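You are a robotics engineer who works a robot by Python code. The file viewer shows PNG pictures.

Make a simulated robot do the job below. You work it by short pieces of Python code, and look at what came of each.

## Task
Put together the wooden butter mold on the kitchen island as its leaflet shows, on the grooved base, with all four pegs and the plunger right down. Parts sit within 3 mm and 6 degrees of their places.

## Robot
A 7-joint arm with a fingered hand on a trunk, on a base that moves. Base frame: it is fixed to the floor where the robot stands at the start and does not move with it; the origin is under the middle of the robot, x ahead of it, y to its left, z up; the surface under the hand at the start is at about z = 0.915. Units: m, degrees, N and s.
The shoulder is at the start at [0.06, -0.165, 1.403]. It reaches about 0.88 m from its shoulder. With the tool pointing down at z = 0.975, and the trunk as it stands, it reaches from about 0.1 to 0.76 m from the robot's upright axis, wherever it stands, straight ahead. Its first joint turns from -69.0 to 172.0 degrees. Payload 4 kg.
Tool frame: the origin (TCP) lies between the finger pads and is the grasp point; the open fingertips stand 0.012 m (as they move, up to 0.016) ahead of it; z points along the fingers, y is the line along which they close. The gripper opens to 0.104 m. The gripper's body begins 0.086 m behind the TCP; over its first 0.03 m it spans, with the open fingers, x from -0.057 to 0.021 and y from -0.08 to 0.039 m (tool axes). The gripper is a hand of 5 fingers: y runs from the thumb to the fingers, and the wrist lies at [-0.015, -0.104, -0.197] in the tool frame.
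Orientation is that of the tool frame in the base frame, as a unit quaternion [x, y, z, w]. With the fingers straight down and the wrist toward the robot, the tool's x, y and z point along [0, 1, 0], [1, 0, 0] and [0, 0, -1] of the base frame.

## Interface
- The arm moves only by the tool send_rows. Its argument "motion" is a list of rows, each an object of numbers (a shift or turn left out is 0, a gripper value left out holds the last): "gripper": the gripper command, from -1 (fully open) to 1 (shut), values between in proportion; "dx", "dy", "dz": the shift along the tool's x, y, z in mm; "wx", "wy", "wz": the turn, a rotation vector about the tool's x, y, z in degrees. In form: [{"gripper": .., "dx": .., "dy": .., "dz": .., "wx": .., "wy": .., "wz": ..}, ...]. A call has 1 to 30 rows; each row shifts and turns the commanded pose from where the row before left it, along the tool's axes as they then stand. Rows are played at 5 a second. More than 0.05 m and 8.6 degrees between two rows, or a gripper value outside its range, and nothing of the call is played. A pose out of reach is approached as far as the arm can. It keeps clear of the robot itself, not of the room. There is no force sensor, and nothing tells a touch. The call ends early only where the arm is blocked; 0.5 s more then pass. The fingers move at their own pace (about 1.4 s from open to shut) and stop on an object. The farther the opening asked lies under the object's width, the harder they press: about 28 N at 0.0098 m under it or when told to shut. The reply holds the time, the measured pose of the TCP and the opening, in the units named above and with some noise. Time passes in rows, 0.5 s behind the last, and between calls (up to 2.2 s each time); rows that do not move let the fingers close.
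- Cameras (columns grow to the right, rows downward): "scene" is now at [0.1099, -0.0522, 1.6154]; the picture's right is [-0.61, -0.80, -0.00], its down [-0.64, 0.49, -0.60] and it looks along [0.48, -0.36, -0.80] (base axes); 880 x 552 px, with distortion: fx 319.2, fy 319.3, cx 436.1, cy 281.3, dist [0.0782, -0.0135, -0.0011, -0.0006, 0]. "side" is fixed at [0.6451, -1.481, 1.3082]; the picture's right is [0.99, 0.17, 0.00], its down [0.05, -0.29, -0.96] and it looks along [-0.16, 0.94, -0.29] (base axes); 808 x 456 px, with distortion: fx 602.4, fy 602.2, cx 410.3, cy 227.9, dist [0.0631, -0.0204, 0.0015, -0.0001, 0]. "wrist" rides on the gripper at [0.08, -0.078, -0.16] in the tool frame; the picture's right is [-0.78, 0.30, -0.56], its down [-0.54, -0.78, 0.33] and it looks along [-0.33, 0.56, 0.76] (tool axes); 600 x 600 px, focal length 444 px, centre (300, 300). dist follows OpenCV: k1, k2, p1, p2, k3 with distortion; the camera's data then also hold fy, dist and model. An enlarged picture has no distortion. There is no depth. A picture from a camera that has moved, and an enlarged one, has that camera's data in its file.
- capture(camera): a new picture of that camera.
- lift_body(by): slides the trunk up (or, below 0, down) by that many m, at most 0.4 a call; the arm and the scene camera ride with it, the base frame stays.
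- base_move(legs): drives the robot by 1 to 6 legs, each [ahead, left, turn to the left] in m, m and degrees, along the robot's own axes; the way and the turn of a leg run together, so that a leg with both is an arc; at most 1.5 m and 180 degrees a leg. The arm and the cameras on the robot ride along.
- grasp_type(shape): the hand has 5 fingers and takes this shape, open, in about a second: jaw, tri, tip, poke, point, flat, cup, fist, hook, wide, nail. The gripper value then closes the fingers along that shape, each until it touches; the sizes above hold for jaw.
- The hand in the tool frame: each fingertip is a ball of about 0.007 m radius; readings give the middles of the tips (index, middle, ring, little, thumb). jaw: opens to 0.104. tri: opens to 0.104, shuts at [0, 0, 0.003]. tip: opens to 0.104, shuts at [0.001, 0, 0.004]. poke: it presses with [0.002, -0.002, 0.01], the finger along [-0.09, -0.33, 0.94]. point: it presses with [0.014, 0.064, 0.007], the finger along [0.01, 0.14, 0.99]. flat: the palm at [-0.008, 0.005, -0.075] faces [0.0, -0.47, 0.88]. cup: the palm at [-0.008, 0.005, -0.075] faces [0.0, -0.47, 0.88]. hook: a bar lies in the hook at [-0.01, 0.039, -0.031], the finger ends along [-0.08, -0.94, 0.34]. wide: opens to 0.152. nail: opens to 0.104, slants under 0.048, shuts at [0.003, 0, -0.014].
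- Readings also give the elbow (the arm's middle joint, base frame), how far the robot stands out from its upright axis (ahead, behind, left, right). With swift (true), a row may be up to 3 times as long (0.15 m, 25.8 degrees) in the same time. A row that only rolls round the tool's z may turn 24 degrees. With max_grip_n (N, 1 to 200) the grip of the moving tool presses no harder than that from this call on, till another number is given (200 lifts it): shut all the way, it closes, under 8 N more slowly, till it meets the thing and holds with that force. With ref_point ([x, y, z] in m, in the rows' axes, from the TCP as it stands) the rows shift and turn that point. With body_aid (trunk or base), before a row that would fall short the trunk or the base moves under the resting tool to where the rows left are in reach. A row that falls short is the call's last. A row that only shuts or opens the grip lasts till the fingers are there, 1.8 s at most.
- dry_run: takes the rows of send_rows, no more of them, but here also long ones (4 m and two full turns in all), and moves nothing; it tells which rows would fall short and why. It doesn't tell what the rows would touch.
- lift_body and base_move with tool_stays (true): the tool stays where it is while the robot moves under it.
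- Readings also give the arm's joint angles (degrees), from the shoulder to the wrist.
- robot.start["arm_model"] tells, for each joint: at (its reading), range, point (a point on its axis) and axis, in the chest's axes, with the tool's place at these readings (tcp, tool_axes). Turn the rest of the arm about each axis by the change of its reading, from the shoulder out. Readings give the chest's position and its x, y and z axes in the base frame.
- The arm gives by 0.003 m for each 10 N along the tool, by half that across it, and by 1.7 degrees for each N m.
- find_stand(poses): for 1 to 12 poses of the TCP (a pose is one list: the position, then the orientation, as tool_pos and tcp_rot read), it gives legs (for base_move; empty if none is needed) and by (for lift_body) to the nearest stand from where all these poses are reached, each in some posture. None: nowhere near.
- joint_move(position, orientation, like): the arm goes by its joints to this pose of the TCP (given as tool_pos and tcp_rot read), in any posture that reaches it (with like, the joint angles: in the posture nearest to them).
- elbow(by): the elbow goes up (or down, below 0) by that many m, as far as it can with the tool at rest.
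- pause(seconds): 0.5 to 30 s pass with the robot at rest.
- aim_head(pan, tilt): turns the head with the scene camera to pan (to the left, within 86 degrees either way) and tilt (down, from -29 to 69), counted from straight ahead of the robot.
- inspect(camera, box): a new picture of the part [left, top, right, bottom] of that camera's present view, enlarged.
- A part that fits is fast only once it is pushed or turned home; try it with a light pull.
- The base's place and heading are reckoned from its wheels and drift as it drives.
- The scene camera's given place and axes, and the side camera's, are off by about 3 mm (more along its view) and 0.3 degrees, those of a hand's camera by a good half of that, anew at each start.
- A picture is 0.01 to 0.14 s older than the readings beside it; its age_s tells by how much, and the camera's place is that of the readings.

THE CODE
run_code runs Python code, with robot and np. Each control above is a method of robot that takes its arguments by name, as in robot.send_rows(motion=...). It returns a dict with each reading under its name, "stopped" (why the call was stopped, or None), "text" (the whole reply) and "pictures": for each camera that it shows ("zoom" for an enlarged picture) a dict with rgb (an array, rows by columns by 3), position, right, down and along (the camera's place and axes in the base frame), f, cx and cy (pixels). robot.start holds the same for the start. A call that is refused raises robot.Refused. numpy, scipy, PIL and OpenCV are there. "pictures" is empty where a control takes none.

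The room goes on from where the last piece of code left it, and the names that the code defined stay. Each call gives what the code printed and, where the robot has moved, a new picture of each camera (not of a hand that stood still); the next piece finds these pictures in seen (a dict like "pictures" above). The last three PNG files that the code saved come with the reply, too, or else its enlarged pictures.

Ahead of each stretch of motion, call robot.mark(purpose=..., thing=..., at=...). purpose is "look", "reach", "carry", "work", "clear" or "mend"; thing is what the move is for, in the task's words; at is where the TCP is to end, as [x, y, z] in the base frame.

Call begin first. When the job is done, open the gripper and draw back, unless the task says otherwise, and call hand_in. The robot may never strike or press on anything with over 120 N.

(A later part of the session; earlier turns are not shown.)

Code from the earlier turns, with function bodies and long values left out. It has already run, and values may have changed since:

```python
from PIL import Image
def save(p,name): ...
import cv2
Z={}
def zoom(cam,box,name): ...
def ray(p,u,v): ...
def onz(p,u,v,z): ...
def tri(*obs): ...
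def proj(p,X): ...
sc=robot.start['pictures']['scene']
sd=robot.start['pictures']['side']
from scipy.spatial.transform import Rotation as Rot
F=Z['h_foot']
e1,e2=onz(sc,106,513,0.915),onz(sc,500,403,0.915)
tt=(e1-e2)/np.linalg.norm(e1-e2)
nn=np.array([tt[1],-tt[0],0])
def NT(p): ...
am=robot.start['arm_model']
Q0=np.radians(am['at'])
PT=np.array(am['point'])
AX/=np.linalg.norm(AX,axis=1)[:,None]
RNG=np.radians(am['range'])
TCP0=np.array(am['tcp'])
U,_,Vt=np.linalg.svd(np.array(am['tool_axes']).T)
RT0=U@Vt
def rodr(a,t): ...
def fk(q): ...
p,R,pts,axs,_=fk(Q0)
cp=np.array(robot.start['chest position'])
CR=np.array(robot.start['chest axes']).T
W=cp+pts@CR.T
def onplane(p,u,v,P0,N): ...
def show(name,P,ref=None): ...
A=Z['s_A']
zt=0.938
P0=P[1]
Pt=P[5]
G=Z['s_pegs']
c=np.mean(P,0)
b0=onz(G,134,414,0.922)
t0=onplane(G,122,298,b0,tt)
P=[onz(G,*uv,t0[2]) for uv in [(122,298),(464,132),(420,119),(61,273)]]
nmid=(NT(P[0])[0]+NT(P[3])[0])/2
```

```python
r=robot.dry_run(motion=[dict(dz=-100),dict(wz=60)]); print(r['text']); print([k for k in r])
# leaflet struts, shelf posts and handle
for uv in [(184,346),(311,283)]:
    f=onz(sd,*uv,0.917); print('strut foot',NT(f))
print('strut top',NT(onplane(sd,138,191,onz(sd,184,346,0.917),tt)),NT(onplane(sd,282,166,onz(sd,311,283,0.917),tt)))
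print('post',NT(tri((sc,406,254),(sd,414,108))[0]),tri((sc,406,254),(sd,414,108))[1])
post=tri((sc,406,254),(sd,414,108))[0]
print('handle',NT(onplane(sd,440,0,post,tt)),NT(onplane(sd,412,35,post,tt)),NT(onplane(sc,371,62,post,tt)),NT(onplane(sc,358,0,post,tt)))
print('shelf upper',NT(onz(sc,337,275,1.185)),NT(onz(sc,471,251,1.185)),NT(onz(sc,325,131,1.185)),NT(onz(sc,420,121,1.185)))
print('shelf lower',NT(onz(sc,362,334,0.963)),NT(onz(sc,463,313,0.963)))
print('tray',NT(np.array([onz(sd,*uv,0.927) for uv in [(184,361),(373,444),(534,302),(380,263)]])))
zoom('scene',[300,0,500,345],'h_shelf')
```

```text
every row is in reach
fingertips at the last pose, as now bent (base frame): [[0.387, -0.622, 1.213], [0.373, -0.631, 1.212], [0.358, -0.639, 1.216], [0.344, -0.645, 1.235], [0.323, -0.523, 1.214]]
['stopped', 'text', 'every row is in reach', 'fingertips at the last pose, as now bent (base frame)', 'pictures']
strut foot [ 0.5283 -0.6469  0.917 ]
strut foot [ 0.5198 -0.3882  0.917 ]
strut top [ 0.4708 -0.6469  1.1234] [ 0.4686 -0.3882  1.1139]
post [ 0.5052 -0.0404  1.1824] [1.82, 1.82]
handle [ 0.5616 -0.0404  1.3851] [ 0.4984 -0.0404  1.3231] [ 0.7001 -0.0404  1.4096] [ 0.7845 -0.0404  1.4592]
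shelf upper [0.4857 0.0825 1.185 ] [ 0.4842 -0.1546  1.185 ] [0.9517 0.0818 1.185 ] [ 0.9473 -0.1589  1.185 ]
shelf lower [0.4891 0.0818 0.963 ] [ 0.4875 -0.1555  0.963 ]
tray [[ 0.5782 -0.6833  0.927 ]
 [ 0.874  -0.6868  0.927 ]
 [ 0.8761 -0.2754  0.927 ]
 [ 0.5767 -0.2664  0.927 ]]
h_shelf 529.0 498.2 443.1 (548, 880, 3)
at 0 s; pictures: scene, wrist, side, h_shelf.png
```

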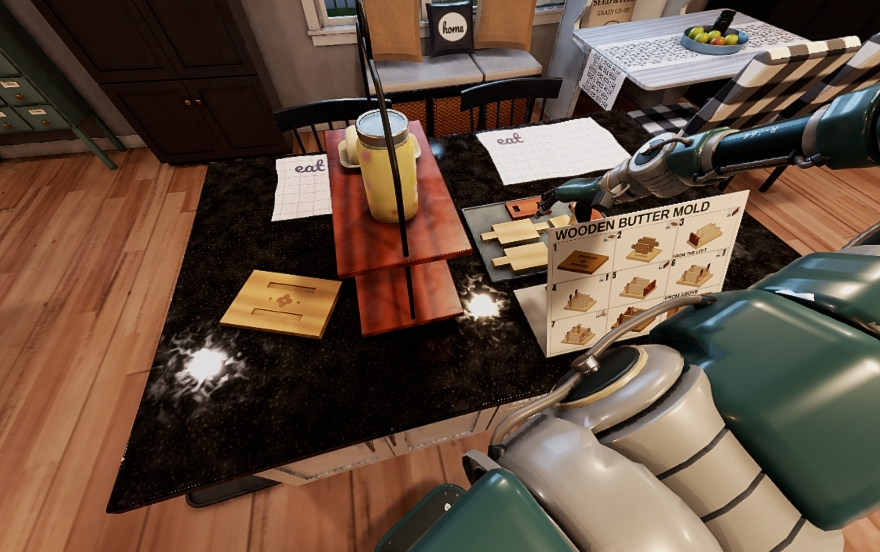

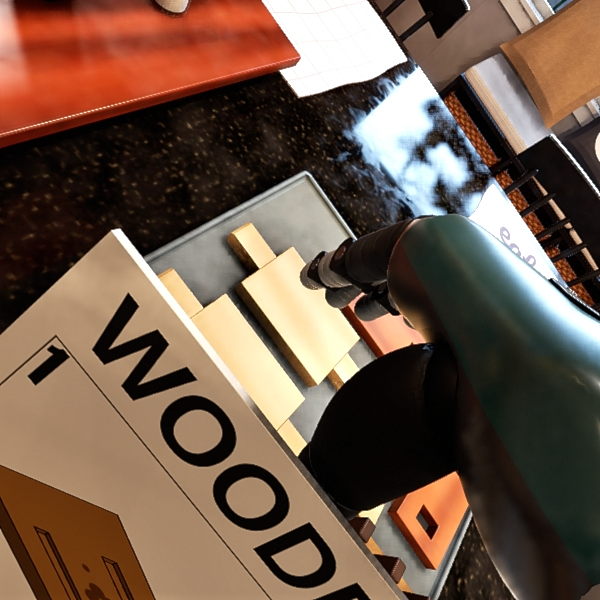

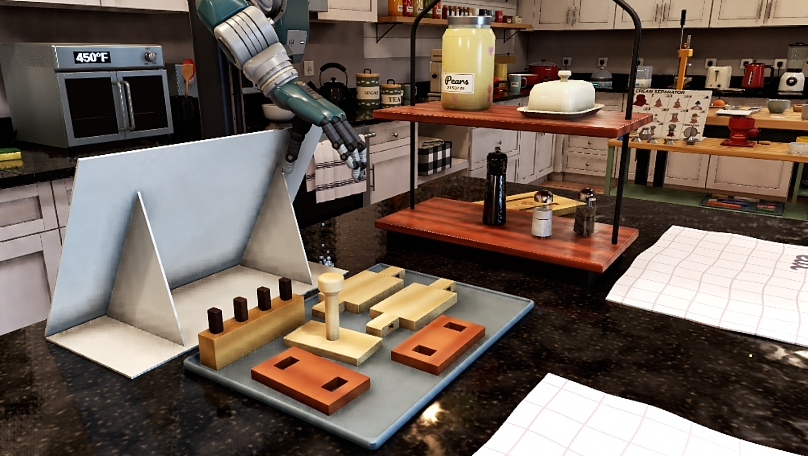

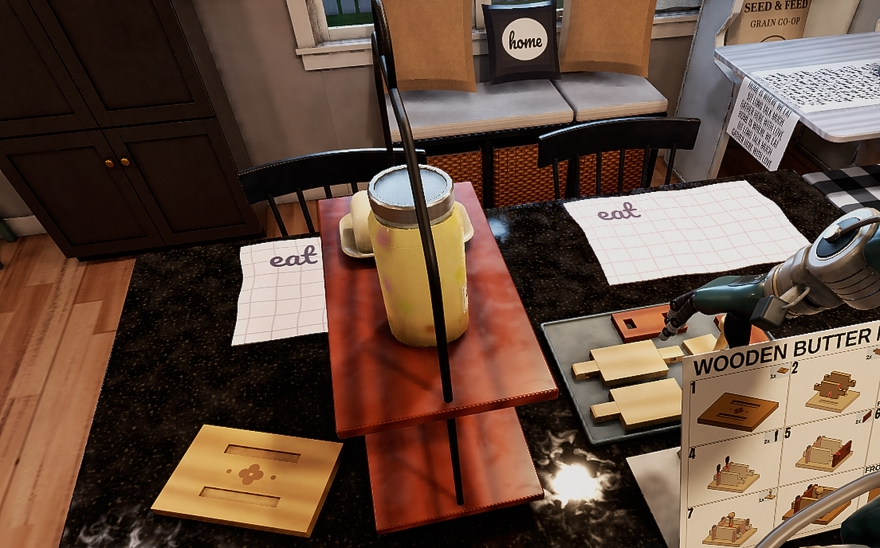

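```python
# zero-config axes/points
_,_,P_z,A_z,_=fk(np.zeros(7)); p_z,R_z,_,_,_=fk(np.zeros(7))
print(P_z,A_z,p_z,R_z)
SH=P_z[1]; WT=(P_z[5]-p_z)@R_z
def rodv(a,t):
    t=np.asarray(t)[...,None,None]; K=np.array([[0,-a[2],a[1]],[a[2],0,-a[0]],[-a[1],a[0],0]])
    return np.eye(3)+np.sin(t)*K+(1-np.cos(t))*(K@K)
q4g=np.linspace(RNG[3,0],RNG[3,1],400)
w4=(rodv(A_z[3],q4g)@(P_z[5]-P_z[3]))+P_z[3]-SH; d4=np.linalg.norm(w4,axis=1)
imax=d4.argmax(); print('max reach',d4.max(),np.degrees(q4g[imax]),d4[-1])
def dec(Rm,a1,a2,a3):
    # R = rot(a1,q1) rot(a2,q2) rot(a3,q3), a1 ~ a3 at zero (up to sign), a2 perpendicular
    e3=a1; e2=a2-e3*(a2@e3); e2/=np.linalg.norm(e2); e1=np.cross(e2,e3); Bm=np.stack([e1,e2,e3],1)
    ph=np.arctan2(a3@e1,a3@e3)           # a3 = rot(e2,ph) e3
    M=Bm.T@Rm@Bm@rodr(np.array([0,1.,0]),ph)
    out=[]
    for s in (1,-1):
        b=s*np.arccos(np.clip(M[...,2,2],-1,1)); a=np.arctan2(s*M[...,1,2],s*M[...,0,2]); c=np.arctan2(s*M[...,2,1],-s*M[...,2,0])
        out.append(np.stack([a,(b-ph+np.pi)%(2*np.pi)-np.pi,c],-1))
    return out
def ik_all(p,R,ns=72,margin=np.radians(3)):
    w=p+R@WT-SH; d=np.linalg.norm(w)
    if d>d4[imax]-1e-4 or d<d4[-1]: return np.zeros((0,7))
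    q4=np.interp(-d,-d4[imax:],q4g[imax:]); R4=rodr(A_z[3],q4); w0=R4@(P_z[5]-P_z[3])+P_z[3]-SH
    Ra=Rot.align_vectors([w],[w0])[0].as_matrix()
    Rs=rodv(w/d,np.linspace(-np.pi,np.pi,ns,endpoint=False))@Ra
    Rw=np.swapaxes(Rs@R4,1,2)@(R@R_z.T)
    sol=[]
    for qa in dec(Rs,*A_z[:3]):
        for qb in dec(Rw,*A_z[4:]):
            sol.append(np.concatenate([qa,np.full((ns,1),q4),qb],1))
    sol=np.concatenate(sol); ok=np.all((sol>=RNG[:,0]+margin)&(sol<=RNG[:,1]-margin),1)
    return sol[ok]
p,R,*_=fk(Q0); s=ik_all(p,R); print(len(s)); 
print(max(np.linalg.norm(fk(q)[0]-p) for q in s),max(np.abs(fk(q)[1]-R).max() for q in s)); print(np.degrees(s[np.abs(s-Q0).sum(1).argmin()]))
```

```text
[[ 0.059  -0.0886  0.0004]
 [ 0.059  -0.1586  0.0007]
 [ 0.0591 -0.1591 -0.1013]
 [ 0.0793 -0.1601 -0.3392]
 [ 0.0594 -0.1606 -0.4417]
 [ 0.0596 -0.1616 -0.6592]
 [ 0.0595 -0.1619 -0.7142]] [[ 0.     -1.      0.0045]
 [-1.     -0.     -0.0007]
 [ 0.0007 -0.0046 -1.    ]
 [ 0.0001 -1.      0.0047]
 [ 0.0007 -0.0046 -1.    ]
 [ 0.     -1.      0.0046]
 [ 0.0008 -0.0047 -1.    ]] [ 0.0243 -0.1476 -0.8797] [[-0.      0.7991 -0.6012]
 [ 1.     -0.0028 -0.0038]
 [-0.0047 -0.6012 -0.7991]]
max reach 0.661131910512701 6.982456140350877 0.24276027011646797
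157
0.0002497604807663835 0.0001241194080629105
[ 23.441  113.692  -66.0714  96.7444 -27.8327  18.3768 125.9461]
at 0 s; pictures: none, as the robot has not moved
```

```python
def Rz(d): return rodr(np.array([0,0,1.]),np.radians(d))
def Rx(d): return rodr(np.array([1.,0,0]),np.radians(d))
def Ry(d): return rodr(np.array([0,1.,0]),np.radians(d))
N_=np.array([1.,0,0]);T_=np.array([0,1.,0]);Z_=np.array([0,0,1.])
def boxd(P,c,h,R=None):
    q=P-c
    if R is not None: q=q@R
    q=np.abs(q)-h
    return np.linalg.norm(np.maximum(q,0),axis=-1)+np.minimum(q.max(-1),0)
def capd(P,a,b,r):
    a=np.array(a);b=np.array(b);s=np.clip((P-a)@(b-a)/((b-a)@(b-a)),0,1); return np.linalg.norm(P-a-s[...,None]*(b-a),axis=-1)-r
def bx(lo,hi): lo=np.array(lo);hi=np.array(hi); return (lo+hi)/2,(hi-lo)/2
la=np.array([0.354,0.915]);lb=np.array([0.504,1.182]); ld=(lb-la)/np.linalg.norm(lb-la)
RL=np.array([[ld[1],0,-ld[0]],[0,1,0],[ld[0],0,ld[1]]]).T
ENV={'counter':lambda P:boxd(P,*bx([0.285,-1.1,0.5],[1.33,0.535,0.915])),
 'leaflet':lambda P:boxd(P,np.array([0.429,-0.525,1.0485]),np.array([0.003,0.21,0.154]),RL),
 'strut':lambda P:np.minimum(capd(P,[0.47,-0.388,1.12],[0.528,-0.388,0.917],0.003),capd(P,[0.47,-0.647,1.12],[0.528,-0.647,0.917],0.003)),
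 'shelfU':lambda P:boxd(P,*bx([0.484,-0.158,1.165],[0.95,0.083,1.187])),
 'shelfL':lambda P:boxd(P,*bx([0.484,-0.158,0.915],[0.95,0.083,0.964])),
 'frame':lambda P:np.minimum(boxd(P,*bx([0.495,-0.05,0.915],[0.93,-0.03,1.41])),boxd(P,*bx([0.64,-0.05,1.4],[0.8,-0.03,1.55]))),
 'mills':lambda P:boxd(P,*bx([0.62,-0.08,0.96],[0.9,0.0,1.11])),
 'jar':lambda P:capd(P,[0.626,-0.04,1.2],[0.626,-0.04,1.32],0.06)}
HAX=np.array([0,0.6018,0.7986]); CAMT=np.array([0.08,-0.078,-0.16]); CAMA=np.array([-0.33,0.56,0.76])
HS=[(WT,0.062),(WT+HAX*0.05,0.046),(WT+HAX*0.085,0.04),(CAMT-0.012*CAMA,0.032),((CAMT-0.02*CAMA+WT+HAX*0.06)/2,0.025)]
for x in (-0.04,-0.017,0.006):
    for y,z in ((-0.02,-0.105),(0.005,-0.09),(0.03,-0.08)): HS.append((np.array([x,y,z]),0.02))
HS+= [(np.array([0.003,-0.05,-0.085]),0.024),(np.array([0,-0.06,-0.055]),0.014)]
for x in (-0.048,-0.03,-0.011,0.008): HS.append((np.array([x,0.062,-0.045]),0.011))
HP=np.array([h[0] for h in HS]);HR=np.array([h[1] for h in HS])
def envd(P,r,skip=()):
    D={k:(f(P)-r).min(-1) for k,f in ENV.items() if k not in skip}; return D
def handclear(p,R,skip=()):
    D=envd(p+HP@R.T,HR,skip); k=min(D,key=D.get); return D[k],k
def armpts(Q):
    R1=rodv(A_z[0],Q[:,0])@rodv(A_z[1],Q[:,1])@rodv(A_z[2],Q[:,2])
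    el=SH+R1@(P_z[3]-SH); R4=R1@rodv(A_z[3],Q[:,3]); wr=el+np.einsum('nij,j->ni',R4,P_z[5]-P_z[3])
    f0=el+np.einsum('nij,j->ni',R4,P_z[4]-P_z[3])
    s=np.linspace(0.2,1,6)[None,:,None]; up=SH+(el-SH)[:,None]*s
    s=np.linspace(0,1,8)[None,:,None]; fo=f0[:,None]+(wr-f0)[:,None]*s
    return np.concatenate([up,((el+f0)/2)[:,None],fo],1),np.array([.065]*6+[.062,.052,.045,.042,.042,.045,.05,.055,.058]),el
def chest(st): return np.array([st[0],st[1],st[3]])+Rz(st[2])@np.array([0,-0.0066,0]),Rz(st[2])@Rx(0.26)
def solve(st,p,R,ns=48):
    c,Rc=chest(st); Q=ik_all(Rc.T@(p-c),Rc.T@R,ns)
    if not len(Q): return None
    P,r,el=armpts(Q); Pw=c+P@Rc.T
    D=np.min(list(envd(Pw,r).values()),0)
    # self: forearm vs chest/head
    S=(np.minimum(boxd(P[:,4:],*bx([-0.25,-0.11,-0.9],[0.0,0.11,0.3])),boxd(P[:,4:],*bx([-0.1,-0.1,-0.16],[0.14,0.1,0.3])))-r[4:]).min(1)
    jm=np.degrees(np.minimum(Q-RNG[:,0],RNG[:,1]-Q)).min(1)
    return Q,D,S,jm,c+el@Rc.T
def best(st,p,R):
    s=solve(st,p,R)
    if s is None: return -1,None
    Q,D,S,jm,el=s; sc_=np.minimum(np.minimum(D,S+0.01),np.minimum(jm/300,np.degrees(Q[:,3]-np.radians(12))/400)); i=sc_.argmax()
    return sc_[i],(np.degrees(Q[i]).round(),round(D[i],3),el[i])
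def tool(ydir,tilt=0,pitch=0):
    # y along ydir (horizontal), tilt>0: +x side down (wrist leans to +x side); pitch>0: wrist leans more to thumb side
    y=np.array(ydir,float);y/=np.linalg.norm(y); z=-Z_; R0=np.stack([np.cross(y,z),y,z],1)
    return R0@Ry(-tilt)@Rx(-pitch)
Rt=tool(T_,30); print(Rt, Rt@WT)
BC=np.array([0.6446,0.2625,0.934]); UU=Rz(67.2)@N_; VV=Rz(67.2-90)@N_
poses={'B away':(np.array([0.660,-0.392,0.935]),tool(-T_,32)),'A away':(np.array([0.757,-0.392,0.935]),tool(-T_,32)),
'A near':(np.array([0.71,-0.392,0.935]),tool(T_,32)),'B near':(np.array([0.612,-0.392,0.935]),tool(T_,25)),
'E1 near':(np.array([0.81,-0.472,0.935]),tool(T_,40)),'E2 left':(np.array([0.741,-0.62,0.935]),tool(-N_,-40)),'E2 right':(np.array([0.741,-0.645,0.935]),tool(N_,-40)),'E2 l+':(np.array([0.741,-0.62,0.935]),tool(N_,40)),'E2 r+':(np.array([0.741,-0.645,0.935]),tool(-N_,40))}
for k,(p,R) in poses.items():
    res=[]
    for hd in (-30,0,30,60,90):
        for t in np.arange(-0.9,0.11,0.1):
            for z in (1.41,1.33):
                n=0.385-0.04-0.24*(1+0.25*abs(np.sin(np.radians(2*hd))))
                st=(n,t,hd,z); b=best(st,p,R); res.append((round(b[0],3),np.round(st,2),b[1]))
    res.sort(key=lambda x:-x[0]); print(k,handclear(p,R,('counter',)),p+R@WT)
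    for x in res[:4]: print('   ',x)
```

```text
[[-0.866  0.     0.5  ]
 [ 0.     1.     0.   ]
 [-0.5    0.    -0.866]] [-0.0857 -0.1044  0.1784]
B away (np.float64(0.07869692977033815), 'shelfU') [ 0.7519 -0.2876  1.1103]
    (np.float64(0.083), array([ 0.05, -0.2 , 60.  ,  1.41]), (array([  46.,   78., -105.,   53.,  -79.,   83.,  -69.]), np.float64(0.083), array([ 0.5405, -0.3437,  1.3447])))
    (np.float64(0.083), array([ 0.11, -0.5 , 90.  ,  1.41]), (array([ 19.,  85., -81.,  62., -60.,  83., -50.]), np.float64(0.083), array([ 0.6069, -0.4212,  1.3631])))
    (np.float64(0.083), array([ 0.11, -0.5 , 90.  ,  1.33]), (array([-35., 103., -39.,  74., -43.,  77., -55.]), np.float64(0.083), array([ 0.6037, -0.3896,  1.3757])))
    (np.float64(0.083), array([ 0.11, -0.4 , 90.  ,  1.33]), (array([ 16., 103., -92.,  80., -52.,  73., -58.]), np.float64(0.083), array([ 0.6056, -0.3582,  1.3867])))
A away (np.float64(0.07869692977033815), 'shelfU') [ 0.8489 -0.2876  1.1103]
    (np.float64(0.073), array([ 0.11, -0.4 , 90.  ,  1.33]), (array([ -6.,  91., -72.,  47., -47.,  85., -75.]), np.float64(0.073), array([ 0.6105, -0.3358,  1.3192])))
    (np.float64(0.071), array([ 0.11, -0.3 , 90.  ,  1.33]), (array([  10.,   92., -111.,   47.,  -30.,   75.,  -88.]), np.float64(0.071), array([ 0.6106, -0.2466,  1.3208])))
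    (np.float64(0.053), array([ 0.11, -0.5 , 90.  ,  1.33]), (array([  61.,   82., -126.,   38.,  -53.,   96.,  -69.]), np.float64(0.053), array([ 0.6049, -0.3931,  1.2896])))
    (np.float64(0.031), array([ 0.11, -0.3 , 90.  ,  1.41]), (array([157., 107., 123.,  25., -50.,  83., -86.]), np.float64(0.079), array([ 0.5905, -0.2758,  1.2998])))
A near (np.float64(0.06808268275950241), 'strut') [ 0.6181 -0.4964  1.1103]
    (np.float64(0.067), array([ 0.11, -0.8 , 90.  ,  1.33]), (array([ 25.,  92., -68.,  94.,  12., -28.,  57.]), np.float64(0.067), array([ 0.6106, -0.7317,  1.3278])))
    (np.float64(0.066), array([ 0.11, -0.9 , 90.  ,  1.33]), (array([  78.,   77., -116.,   78.,   28.,  -27.,   44.]), np.float64(0.066), array([ 0.5978, -0.7522,  1.3023])))
    (np.float64(0.065), array([ 0.11, -0.8 , 90.  ,  1.41]), (array([ -9.,  77., -31.,  83.,   5., -26.,  51.]), np.float64(0.065), array([ 0.5988, -0.7376,  1.3205])))
    (np.float64(0.065), array([ 0.11, -0.7 , 90.  ,  1.41]), (array([  49.,   91., -113.,   94.,  -28.,  -31.,  100.]), np.float64(0.065), array([ 0.6105, -0.6385,  1.3975])))
B near (np.float64(-0.006210105500613024), 'leaflet') [ 0.5422 -0.4964  1.1202]
    (np.float64(0.003), array([ 0.05, -0.2 , 60.  ,  1.33]), (array([ 68.,  49., 131.,  98., 125., 109., -14.]), np.float64(0.003), array([ 0.5527, -0.1995,  1.2407])))
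    (np.float64(0.003), array([ 0.11, -0.9 , 90.  ,  1.41]), (array([  12.,   62.,  -34.,   82., -158.,   39., -154.]), np.float64(0.003), array([ 0.5652, -0.7895,  1.2478])))
    (np.float64(0.003), array([ 0.11, -0.9 , 90.  ,  1.33]), (array([  1.,  47.,   5.,  92.,  24., -58.,  -5.]), np.float64(0.003), array([ 0.5185, -0.8153,  1.0983])))
    (np.float64(0.003), array([ 0.11, -0.8 , 90.  ,  1.41]), (array([-24.,  59.,  -0.,  97.,  16., -39.,  23.]), np.float64(0.003), array([ 0.5609, -0.793 ,  1.2403])))
E1 near (np.float64(0.12367739885368587), 'strut') [ 0.6946 -0.5764  1.0958]
    (np.float64(0.123), array([ 0.11, -0.7 , 90.  ,  1.41]), (array([-20.,  92., -60.,  80., -52., -37., 129.]), np.float64(0.123), array([ 0.6105, -0.634 ,  1.3997])))
    (np.float64(0.123), array([ 0.11, -0.6 , 90.  ,  1.41]), (array([  12.,   92., -108.,   81.,  120.,   50.,  -38.]), np.float64(0.123), array([ 0.6107, -0.5459,  1.4037])))
    (np.float64(0.121), array([ 0.11, -0.7 , 90.  ,  1.33]), (array([ -0., 105., -79.,  92., -51., -36., 130.]), np.float64(0.121), array([ 0.604 , -0.637 ,  1.3973])))
    (np.float64(0.121), array([ 0.11, -0.6 , 90.  ,  1.33]), (array([ -2., 105., -95.,  92., 118.,  50., -36.]), np.float64(0.121), array([ 0.6033, -0.5409,  1.401 ])))
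E2 left (np.float64(0.15454239919068388), 'strut') [ 0.8454 -0.4817  1.0765]
    (np.float64(0.054), array([ 0.11, -0.5 , 90.  ,  1.33]), (array([-33.,  86., -62.,  42., -29.,  87.,  23.]), np.float64(0.054), array([ 0.6082, -0.4553,  1.2905])))
    (np.float64(0.052), array([ 0.11, -0.6 , 90.  ,  1.33]), (array([  27.,   86., -106.,   42.,  -37.,   94.,   34.]), np.float64(0.052), array([ 0.6077, -0.5257,  1.2871])))
    (np.float64(0.037), array([ 0.11, -0.4 , 90.  ,  1.33]), (array([125., 103., 136.,  33., -30.,  86.,  13.]), np.float64(0.037), array([ 0.5982, -0.407 ,  1.2665])))
    (np.float64(0.029), array([ 0.11, -0.7 , 90.  ,  1.33]), (array([  55.,   74., -138.,   29.,  -29.,  102.,   37.]), np.float64(0.029), array([ 0.5936, -0.5624,  1.2578])))
E2 right (np.float64(0.10924521606728219), 'leaflet') [ 0.6366 -0.7833  1.0765]
    (np.float64(0.104), array([ 0.11, -0.8 ,  0.  ,  1.33]), (array([ 47.,  11., -64.,  69.,  34., -36.,  69.]), np.float64(0.104), array([ 0.416 , -1.014 ,  1.1062])))
    (np.float64(0.104), array([ 0.11, -0.7 ,  0.  ,  1.33]), (array([ 50.,  27., -71.,  77.,  46., -29.,  67.]), np.float64(0.104), array([ 0.409 , -1.001 ,  1.1363])))
    (np.float64(0.104), array([ 0.05, -0.9 , 30.  ,  1.41]), (array([ 37.,  21., -42.,  54.,  26., -26.,  71.]), np.float64(0.104), array([ 0.42  , -1.0036,  1.1621])))
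    (np.float64(0.104), array([ 0.05, -0.9 , 30.  ,  1.33]), (array([ 38.,  26., -39.,  69.,  26., -39.,  74.]), np.float64(0.104), array([ 0.4314, -1.029 ,  1.0936])))
E2 l+ (np.float64(0.0928472831196746), 'leaflet') [ 0.6366 -0.5046  1.0958]
    (np.float64(0.083), array([ 0.11, -0.8 , 90.  ,  1.33]), (array([ -36.,   96.,  -15.,   90., -122.,   81.,  -85.]), np.float64(0.083), array([ 0.6089, -0.7081,  1.342 ])))
    (np.float64(0.082), array([ 0.11, -0.7 , 90.  ,  1.33]), (array([  61.,  103., -114.,  100., -133.,   79.,  -84.]), np.float64(0.082), array([ 0.6056, -0.6966,  1.3507])))
    (np.float64(0.081), array([ 0.11, -0.8 , 90.  ,  1.41]), (array([  10.,   79.,  -57.,   78., -133.,   82.,  -87.]), np.float64(0.081), array([ 0.6012, -0.7165,  1.3338])))
    (np.float64(0.081), array([ 0.11, -0.7 , 90.  ,  1.41]), (array([ -26.,   89.,  -40.,   88., -130.,   69.,  -75.]), np.float64(0.081), array([ 0.61  , -0.6348,  1.3875])))
E2 r+ (np.float64(0.1476089332963121), 'strut') [ 0.8454 -0.7604  1.0958]
    (np.float64(0.081), array([ 0.11, -0.9 , 90.  ,  1.33]), (array([  0.,  88., -70.,  44.,  15.,  83., -14.]), np.float64(0.096), array([ 0.6093, -0.8339,  1.2999])))
    (np.float64(0.053), array([ 0.11, -0.7 , 90.  ,  1.33]), (array([122.,  96., 128.,  41.,  41.,  99., -40.]), np.float64(0.055), array([ 0.6069, -0.6762,  1.2928])))
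    (np.float64(0.05), array([ 0.11, -0.8 , 90.  ,  1.33]), (array([-51.,  58.,  45.,  47., -52.,  96.,   4.]), np.float64(0.05), array([ 0.5649, -0.8639,  1.2115])))
    (np.float64(0.024), array([ 0.11, -0.8 , 90.  ,  1.41]), (array([161., 110., 135.,  22.,   4.,  93., -21.]), np.float64(0.061), array([ 0.5841, -0.7707,  1.2812])))
at 0 s; pictures: none, as the robot has not moved
```

```python
def headpos(st,target):
    c,Rc=chest(st); h=c+Rc@np.array([0.05,0.0,0.213]); d=(target-h)*[1,1,0]; return h+0.075*d/np.linalg.norm(d)
def vis(st,Q,p,R,targets):
    c,Rc=chest(st); P,r,el=armpts(Q); Pw=c+P@Rc.T; out=[]
    for X in targets:
        h=headpos(st,X); out.append(np.minimum((capd(Pw,h,X,0)-r).min(1),(capd(p+HP[:5]@R.T,h,X,0)-HR[:5]).min()))
    return np.min(out,0)
def best2(st,p,R,targets=None):
    s=solve(st,p,R)
    if s is None: return -1,None
    Q,D,S,jm,el=s; sc_=np.minimum(np.minimum(D+0.02,S+0.02),np.minimum(jm/300,np.degrees(Q[:,3]-np.radians(12))/400))
    if targets is not None: V=vis(st,Q,p,R,targets); sc_=np.minimum(sc_,V+0.04)
    else: V=sc_*0
    i=sc_.argmax()
    return sc_[i],(np.degrees(Q[i]).round(),round(D[i],3),round(V[i],3),el[i])
pl={'Sfar':(BC+0.04*VV+[0,0,0.062],tool(-UU,-58)),'Snear':(BC-0.04*VV+[0,0,0.062],tool(-UU,-58)),
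 'EL in':(BC+0.067*UU+[0,0,0.058],tool(VV,-40)),'EL out':(BC+0.11*UU+[0,0,0.058],tool(-VV,-60)),
 'ER out':(BC-0.112*UU+[0,0,0.052],tool(VV,-72)),'ER in':(BC-0.112*UU+[0,0,0.058],tool(-VV,-40)),
 'EL top':(BC+0.09*UU+[0,0,0.058],tool(-UU,0)),'ER top':(BC-0.112*UU+[0,0,0.058],tool(-UU,0)),'plunger':(BC+[0,0,0.09],tool(N_,0))}
for k,(p,R) in pl.items():
    res=[]
    for hd in (-30,0,30,60,90):
        for t in np.arange(-0.1,0.81,0.1):
            for z in (1.40,):
              for n in (0.06,-0.03):
                st=(n,t,hd,z); b=best2(st,p,R,[p*[1,1,0]+[0,0,0.934]]); res.append((round(b[0],3),np.round(st,2),b[1]))
    res.sort(key=lambda x:-x[0]); print(k,handclear(p,R,('counter',)),p+R@WT)
    for x in res[:6]: print('   ',x)
```

```text
30.  ,  1.4 ]), (array([ 12.,   5.,   4.,  84., 119.,  93., -26.]), np.float64(0.097), np.float64(0.033), array([0.1978, 0.3037, 1.0731])))
    (np.float64(0.07), array([-0.03,  0.4 , 60.  ,  1.4 ]), (array([ -8.,  11.,  36.,  96., 129.,  93., -26.]), np.float64(0.094), np.float64(0.03), array([0.1974, 0.3049, 1.0699])))
EL in (np.float64(0.09537498243643092), 'shelfU') [0.5207 0.2372 1.1335]
    (np.float64(0.119), array([0.06, 0.7 , 0.  , 1.4 ]), (array([ 30.,  60., -47.,  69., 104., -22.,  12.]), np.float64(0.099), np.float64(0.085), array([0.2224, 0.2469, 1.2503])))
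    (np.float64(0.116), array([-0.03,  0.6 , 30.  ,  1.4 ]), (array([-20.,  60.,  12.,  73.,  85., -22.,  30.]), np.float64(0.096), np.float64(0.076), array([0.2185, 0.2104, 1.2368])))
    (np.float64(0.113), array([ 0.06,  0.6 , 30.  ,  1.4 ]), (array([-31.,  39.,  37.,  91.,  67., -36.,  29.]), np.float64(0.099), np.float64(0.073), array([0.2022, 0.2358, 1.1696])))
    (np.float64(0.112), array([-0.03,  0.6 ,  0.  ,  1.4 ]), (array([ 66.,  48., -98.,  59., 117.,  -8.,  23.]), np.float64(0.093), np.float64(0.072), array([0.2486, 0.1954, 1.2977])))
    (np.float64(0.111), array([ 0.06,  0.7 , 30.  ,  1.4 ]), (array([-28.,  40.,  47.,  75.,  84., -45.,   4.]), np.float64(0.099), np.float64(0.071), array([0.2178, 0.3349, 1.1716])))
    (np.float64(0.108), array([0.06, 0.6 , 0.  , 1.4 ]), (array([  26.,   55.,  -43.,   83., -119.,   23., -127.]), np.float64(0.089), np.float64(0.068), array([0.2217, 0.1632, 1.2221])))
EL out (np.float64(0.2926282436991295), 'shelfL') [0.8526 0.4879 1.0777]
    (-1, array([  0.06,  -0.1 , -30.  ,   1.4 ]), None)
    (-1, array([ -0.03,  -0.1 , -30.  ,   1.4 ]), None)
    (-1, array([  0.06,   0.  , -30.  ,   1.4 ]), None)
    (-1, array([ -0.03,   0.  , -30.  ,   1.4 ]), None)
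    (-1, array([  0.06,   0.1 , -30.  ,   1.4 ]), None)
    (-1, array([ -0.03,   0.1 , -30.  ,   1.4 ]), None)
ER out (np.float64(-0.011901943679007754), 'shelfL') [0.4305 0.0224 1.0327]
    (np.float64(0.045), array([  0.06,   0.  , -30.  ,   1.4 ]), (array([  42.,   -9., -101.,   65.,  130.,   27.,    2.]), np.float64(0.025), np.float64(0.014), array([ 0.2538, -0.2186,  1.1488])))
    (np.float64(0.045), array([  0.06,   0.1 , -30.  ,   1.4 ]), (array([  66.,   -6., -132.,   74.,  132.,   42.,   38.]), np.float64(0.025), np.float64(0.039), array([ 0.3165, -0.1802,  1.2535])))
    (np.float64(0.045), array([ -0.03,   0.1 , -30.  ,   1.4 ]), (array([ 49.,  -9., -97.,  47.,  92.,  13.,  48.]), np.float64(0.025), np.float64(0.039), array([ 0.192 , -0.1326,  1.1807])))
    (np.float64(0.045), array([  0.06,   0.2 , -30.  ,   1.4 ]), (array([  68.,    7., -130.,   76.,  117.,   38.,   48.]), np.float64(0.025), np.float64(0.063), array([ 0.2857, -0.1482,  1.2622])))
    (np.float64(0.045), array([ -0.03,   0.2 , -30.  ,   1.4 ]), (array([  67.,   -6., -133.,   51.,  104.,   31.,   74.]), np.float64(0.025), np.float64(0.062), array([ 0.2272, -0.083 ,  1.2571])))
    (np.float64(0.045), array([  0.06,   0.3 , -30.  ,   1.4 ]), (array([  68.,   17., -127.,   73.,   95.,   33.,   67.]), np.float64(0.025), np.float64(0.078), array([ 0.2477, -0.097 ,  1.2675])))
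ER in (np.float64(0.052343571155282514), 'shelfU') [0.751  0.2463 1.1335]
    (np.float64(0.08), array([ 0.06,  0.4 , 90.  ,  1.4 ]), (array([133., 102., 103.,  44.,   7.,  84.,  15.]), np.float64(0.108), np.float64(0.047), array([0.554 , 0.397 , 1.3366])))
    (np.float64(0.059), array([ 0.06,  0.3 , 90.  ,  1.4 ]), (array([138.,  92., 110.,  57.,  -0.,  81.,  26.]), np.float64(0.108), np.float64(0.019), array([0.5645, 0.3455, 1.3747])))
    (np.float64(0.057), array([ 0.06,  0.5 , 60.  ,  1.4 ]), (array([ 46.,  50., 128.,  46.,  62.,  96.,  -5.]), np.float64(0.108), np.float64(0.017), array([0.5361, 0.4559, 1.2461])))
    (np.float64(0.043), array([ 0.06,  0.3 , 30.  ,  1.4 ]), (array([  77.,   40., -128.,   47.,  -52.,  102.,   64.]), np.float64(0.064), np.float64(0.016), array([0.523 , 0.1355, 1.3297])))
    (np.float64(0.041), array([ 0.06,  0.4 , 60.  ,  1.4 ]), (array([ 54.,  35., 116.,  58.,  69., 100.,  -5.]), np.float64(0.108), np.float64(0.001), array([0.5206, 0.4447, 1.2351])))
    (np.float64(0.04), array([ 0.06,  0.  , 60.  ,  1.4 ]), (array([  74.,   41., -132.,   32.,  -28.,  103.,   74.]), np.float64(0.023), np.float64(0.022), array([0.5414, 0.0817, 1.3116])))
EL top (np.float64(0.2039853728927255), 'shelfL') [0.7061 0.4475 1.1893]
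    (np.float64(0.1), array([ 0.06,  0.7 , 90.  ,  1.4 ]), (array([ 137.,  103.,   71.,   52.,   40.,   46., -103.]), np.float64(0.216), np.float64(0.076), array([0.5517, 0.6887, 1.3334])))
    (np.float64(0.084), array([0.06, 0.6 , 0.  , 1.4 ]), (array([  81.,   18., -121.,   46.,  -95.,   90.,  -36.]), np.float64(0.216), np.float64(0.045), array([0.4425, 0.3462, 1.3411])))
    (np.float64(0.083), array([ 0.06,  0.8 , 60.  ,  1.4 ]), (array([  18.,   48.,  113.,   53.,  113.,   76., -113.]), np.float64(0.216), np.float64(0.043), array([0.4909, 0.6851, 1.1944])))
    (np.float64(0.08), array([ 0.06,  0.5 , 90.  ,  1.4 ]), (array([  17.,   37.,  120.,   78.,  111.,   91., -107.]), np.float64(0.179), np.float64(0.056), array([0.4422, 0.6241, 1.1457])))
    (np.float64(0.078), array([ 0.06,  0.5 , 30.  ,  1.4 ]), (array([  86.,   53., -124.,   72.,  -92.,   90.,  -16.]), np.float64(0.199), np.float64(0.043), array([0.5125, 0.2699, 1.373 ])))
    (np.float64(0.077), array([ 0.06,  0.4 , 90.  ,  1.4 ]), (array([  38.,   35.,  115.,   82.,   95.,   85., -102.]), np.float64(0.211), np.float64(0.037), array([0.4352, 0.6188, 1.1847])))
ER top (np.float64(0.06373193427461966), 'shelfL') [0.6278 0.2613 1.1893]
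    (np.float64(0.108), array([ 0.06,  0.5 , 90.  ,  1.4 ]), (array([ -33.,   84., -114.,   76.,   48.,   31., -118.]), np.float64(0.12), np.float64(0.073), array([0.5617, 0.5236, 1.3613])))
    (np.float64(0.108), array([ 0.06,  0.6 , 90.  ,  1.4 ]), (array([ 131.,  113.,   67.,   55.,   60.,   43., -123.]), np.float64(0.12), np.float64(0.076), array([0.532 , 0.5431, 1.3083])))
    (np.float64(0.1), array([ 0.06,  0.4 , 90.  ,  1.4 ]), (array([132.,  82.,  94.,  90.,  24.,  23., -95.]), np.float64(0.12), np.float64(0.06), array([0.5648, 0.479 , 1.4161])))
    (np.float64(0.097), array([-0.03,  0.5 , 90.  ,  1.4 ]), (array([ 139.,  102.,   70.,   51.,   37.,   47., -100.]), np.float64(0.12), np.float64(0.072), array([0.4633, 0.4943, 1.3356])))
    (np.float64(0.093), array([0.06, 0.6 , 0.  , 1.4 ]), (array([  83.,   46., -119.,   65., -107.,   84.,  -40.]), np.float64(0.117), np.float64(0.055), array([0.3635, 0.201 , 1.3604])))
    (np.float64(0.093), array([ 0.06,  0.6 , 60.  ,  1.4 ]), (array([  23.,   37.,  116.,   77.,  114.,   75., -128.]), np.float64(0.12), np.float64(0.053), array([0.4696, 0.5383, 1.1574])))
plunger (np.float64(0.10605496263049277), 'shelfU') [0.5402 0.2475 1.2213]
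    (np.float64(0.109), array([-0.03,  0.5 , 30.  ,  1.4 ]), (array([  45.,   87.,  -75.,   91., -129.,   34., -120.]), np.float64(0.099), np.float64(0.069), array([0.2983, 0.1078, 1.3785])))
    (np.float64(0.108), array([-0.03,  0.6 , 30.  ,  1.4 ]), (array([-31.,  72.,  20.,  81.,  63., -40.,  22.]), np.float64(0.107), np.float64(0.068), array([0.2369, 0.1875, 1.3059])))
    (np.float64(0.107), array([-0.03,  0.5 ,  0.  ,  1.4 ]), (array([  85.,   43., -114.,   75., -120.,   34., -125.]), np.float64(0.1), np.float64(0.067), array([0.2881, 0.116 , 1.3693])))
    (np.float64(0.107), array([-0.03,  0.6 ,  0.  ,  1.4 ]), (array([  82.,   50., -111.,   67.,   76.,  -29.,   31.]), np.float64(0.109), np.float64(0.067), array([0.2589, 0.1864, 1.3624])))
    (np.float64(0.107), array([0.06, 0.8 , 0.  , 1.4 ]), (array([  76.,   67., -105.,   57.,  117.,  -28.,  -24.]), np.float64(0.11), np.float64(0.067), array([0.2623, 0.3286, 1.3589])))
    (np.float64(0.1), array([-0.03,  0.7 , 30.  ,  1.4 ]), (array([ -4.,  50.,  42.,  64.,  50., -63., -19.]), np.float64(0.11), np.float64(0.06), array([0.2384, 0.3518, 1.1932])))
at 0 s; pictures: none, as the robot has not moved
```

```python
def search(pp,hds,ts,ns_,zs,tv=True,top=6):
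    res=[]
    for hd in hds:
        for t in ts:
            for z in zs:
                for n in ns_:
                    nmax=0.35-0.24*(abs(np.cos(np.radians(hd)))+abs(np.sin(np.radians(hd))))
                    st=(min(nmax,0.1)-n,t,hd,z); bs=[best2(st,p,R,[p*[1,1,0]+[0,0,0.934]] if tv else None) for p,R in pp]
                    res.append((min(b[0] for b in bs),st,bs[0][1]))
    res.sort(key=lambda x:-x[0])
    for s,st,b in res[:top]:
        if b is not None: print('%.3f'%s,np.round(st,2),b[0].astype(int),'D%.3f V%.3f'%(b[1],b[2]),b[3].round(2))
for hd in (-30,0,20,45,70,90):
    print('hd',hd); search([pl['Sfar'],pl['Snear']],[hd],np.arange(0.0,0.91,0.1),[0,0.08],[1.4,1.32],top=3)
print(NT(onz(sc,185,500,0)),NT(onz(sc,275,485,0)),NT(onz(sc,190,507,0)))
```

```text
hd -30
0.044 [  0.02   0.6  -30.     1.32] [ 50  -7 -55  50 151  79 -24] D0.115 V0.004 [0.25 0.34 1.11]
0.034 [  0.02   0.6  -30.     1.4 ] [ 51 -13 -60  28 149  68 -11] D0.115 V0.005 [0.26 0.38 1.2 ]
0.028 [  0.02   0.5  -30.     1.32] [ 52 -14 -67  47 -24 -88 163] D0.115 V0.020 [0.27 0.29 1.13]
hd 0
0.056 [0.02 0.5  0.   1.4 ] [ 34  14 -42  65 147  91 -15] D0.115 V0.016 [0.28 0.27 1.13]
0.055 [0.02 0.4  0.   1.4 ] [ 34  -1 -37  57 134  93 -15] D0.115 V0.032 [0.28 0.25 1.13]
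0.055 [0.02 0.5  0.   1.32] [ 34  14 -34  78 143  97 -28] D0.072 V0.015 [0.28 0.26 1.05]
hd 20
0.071 [-0.04  0.4  20.    1.4 ] [ 32  13 -19  58 136  91 -16] D0.115 V0.031 [0.28 0.26 1.13]
0.065 [-0.04  0.4  20.    1.32] [ 31   7  -5  72 124  93 -33] D0.062 V0.032 [0.27 0.29 1.04]
0.061 [ 0.04  0.4  20.    1.4 ] [ 16   5  -6  80 121  91 -25] D0.097 V0.029 [0.27 0.28 1.08]
hd 45
0.075 [-0.07  0.3  45.    1.4 ] [ 27  13  18  59 117  87 -20] D0.115 V0.044 [0.27 0.29 1.12]
0.071 [-0.07  0.3  45.    1.32] [ 32   4  32  72 104  84 -37] D0.066 V0.046 [0.25 0.34 1.04]
0.070 [-0.07  0.4  45.    1.4 ] [ 14  30   6  67 142  91 -17] D0.115 V0.030 [0.28 0.27 1.12]
hd 70
0.082 [-0.04  0.3  70.    1.4 ] [  5  18  47  78 124  88 -26] D0.100 V0.042 [0.26 0.3  1.08]
0.074 [-0.04  0.2  70.    1.4 ] [ 23  11  51  69 104  85 -25] D0.114 V0.048 [0.26 0.3  1.1 ]
0.071 [-0.04  0.1  70.    1.4 ] [ 37  10  51  52  92  87 -15] D0.115 V0.047 [0.28 0.27 1.14]
hd 90
0.080 [ 0.02  0.3  90.    1.32] [ 34  11 105 103  98  52 -60] D0.065 V0.040 [0.27 0.54 1.04]
0.080 [ 0.02  0.3  90.    1.4 ] [  5   6  86  91 114  73 -37] D0.085 V0.040 [0.24 0.39 1.07]
0.080 [ 0.02  0.2  90.    1.32] [ 38   7  94  97  86  61 -47] D0.079 V0.056 [0.25 0.47 1.06]
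[0.4638 0.9564 0.    ] [ 0.4214  0.6188 -0.    ] [0.434  0.9323 0.    ]
at 0 s; pictures: none, as the robot has not moved
```

```python
for i in range(3):
    r=robot.capture(camera='wrist'); p=r['pictures']['wrist']; print([k for k in r],p['position'],p['right'],p['along'],p['age_s'])
print(r['text'])
for i in range(2):
    r=robot.capture(camera='scene'); p=r['pictures']['scene']; print(p['position'],p['right'],p['along'],p['age_s'])
p=robot.start['pictures']['wrist']
tp=np.array(robot.start['tool_pos']);Rt=Rot.from_quat(robot.start['tcp_rot']).as_matrix()
print((p['position']-tp)@Rt,p['right']@Rt,p['down']@Rt,p['along']@Rt,p['f'],p['cx'],p['cy'])
zoom('wrist',[140,190,420,470],'w0')
```

```text
['stopped', 'text', 'taken', 'pictures'] [ 0.2764 -0.4974  1.2744] [ 0.2964 -0.777   0.5552] [ 0.5552 -0.3329 -0.7622] 0.021
['stopped', 'text', 'taken', 'pictures'] [ 0.2764 -0.4974  1.2744] [ 0.2964 -0.777   0.5552] [ 0.5552 -0.3329 -0.7622] 0.021
['stopped', 'text', 'taken', 'pictures'] [ 0.2764 -0.4974  1.2744] [ 0.2964 -0.777   0.5552] [ 0.5552 -0.3329 -0.7622] 0.021
taken
[ 0.1099 -0.0522  1.6154] [-0.6064 -0.7952 -0.0032] [ 0.476  -0.3598 -0.8025] 0.035
[ 0.1099 -0.0522  1.6154] [-0.6064 -0.7952 -0.0032] [ 0.476  -0.3598 -0.8025] 0.035
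[ 0.079  -0.0768 -0.159 ] [-0.7762  0.2972 -0.5559] [-0.5347 -0.7776  0.3308] [-0.334   0.5541  0.7625] 444.4 300.0 300.0
w0 952.3 342.9 235.7 (600, 600, 3)
at 0 s; pictures: w0.png
```

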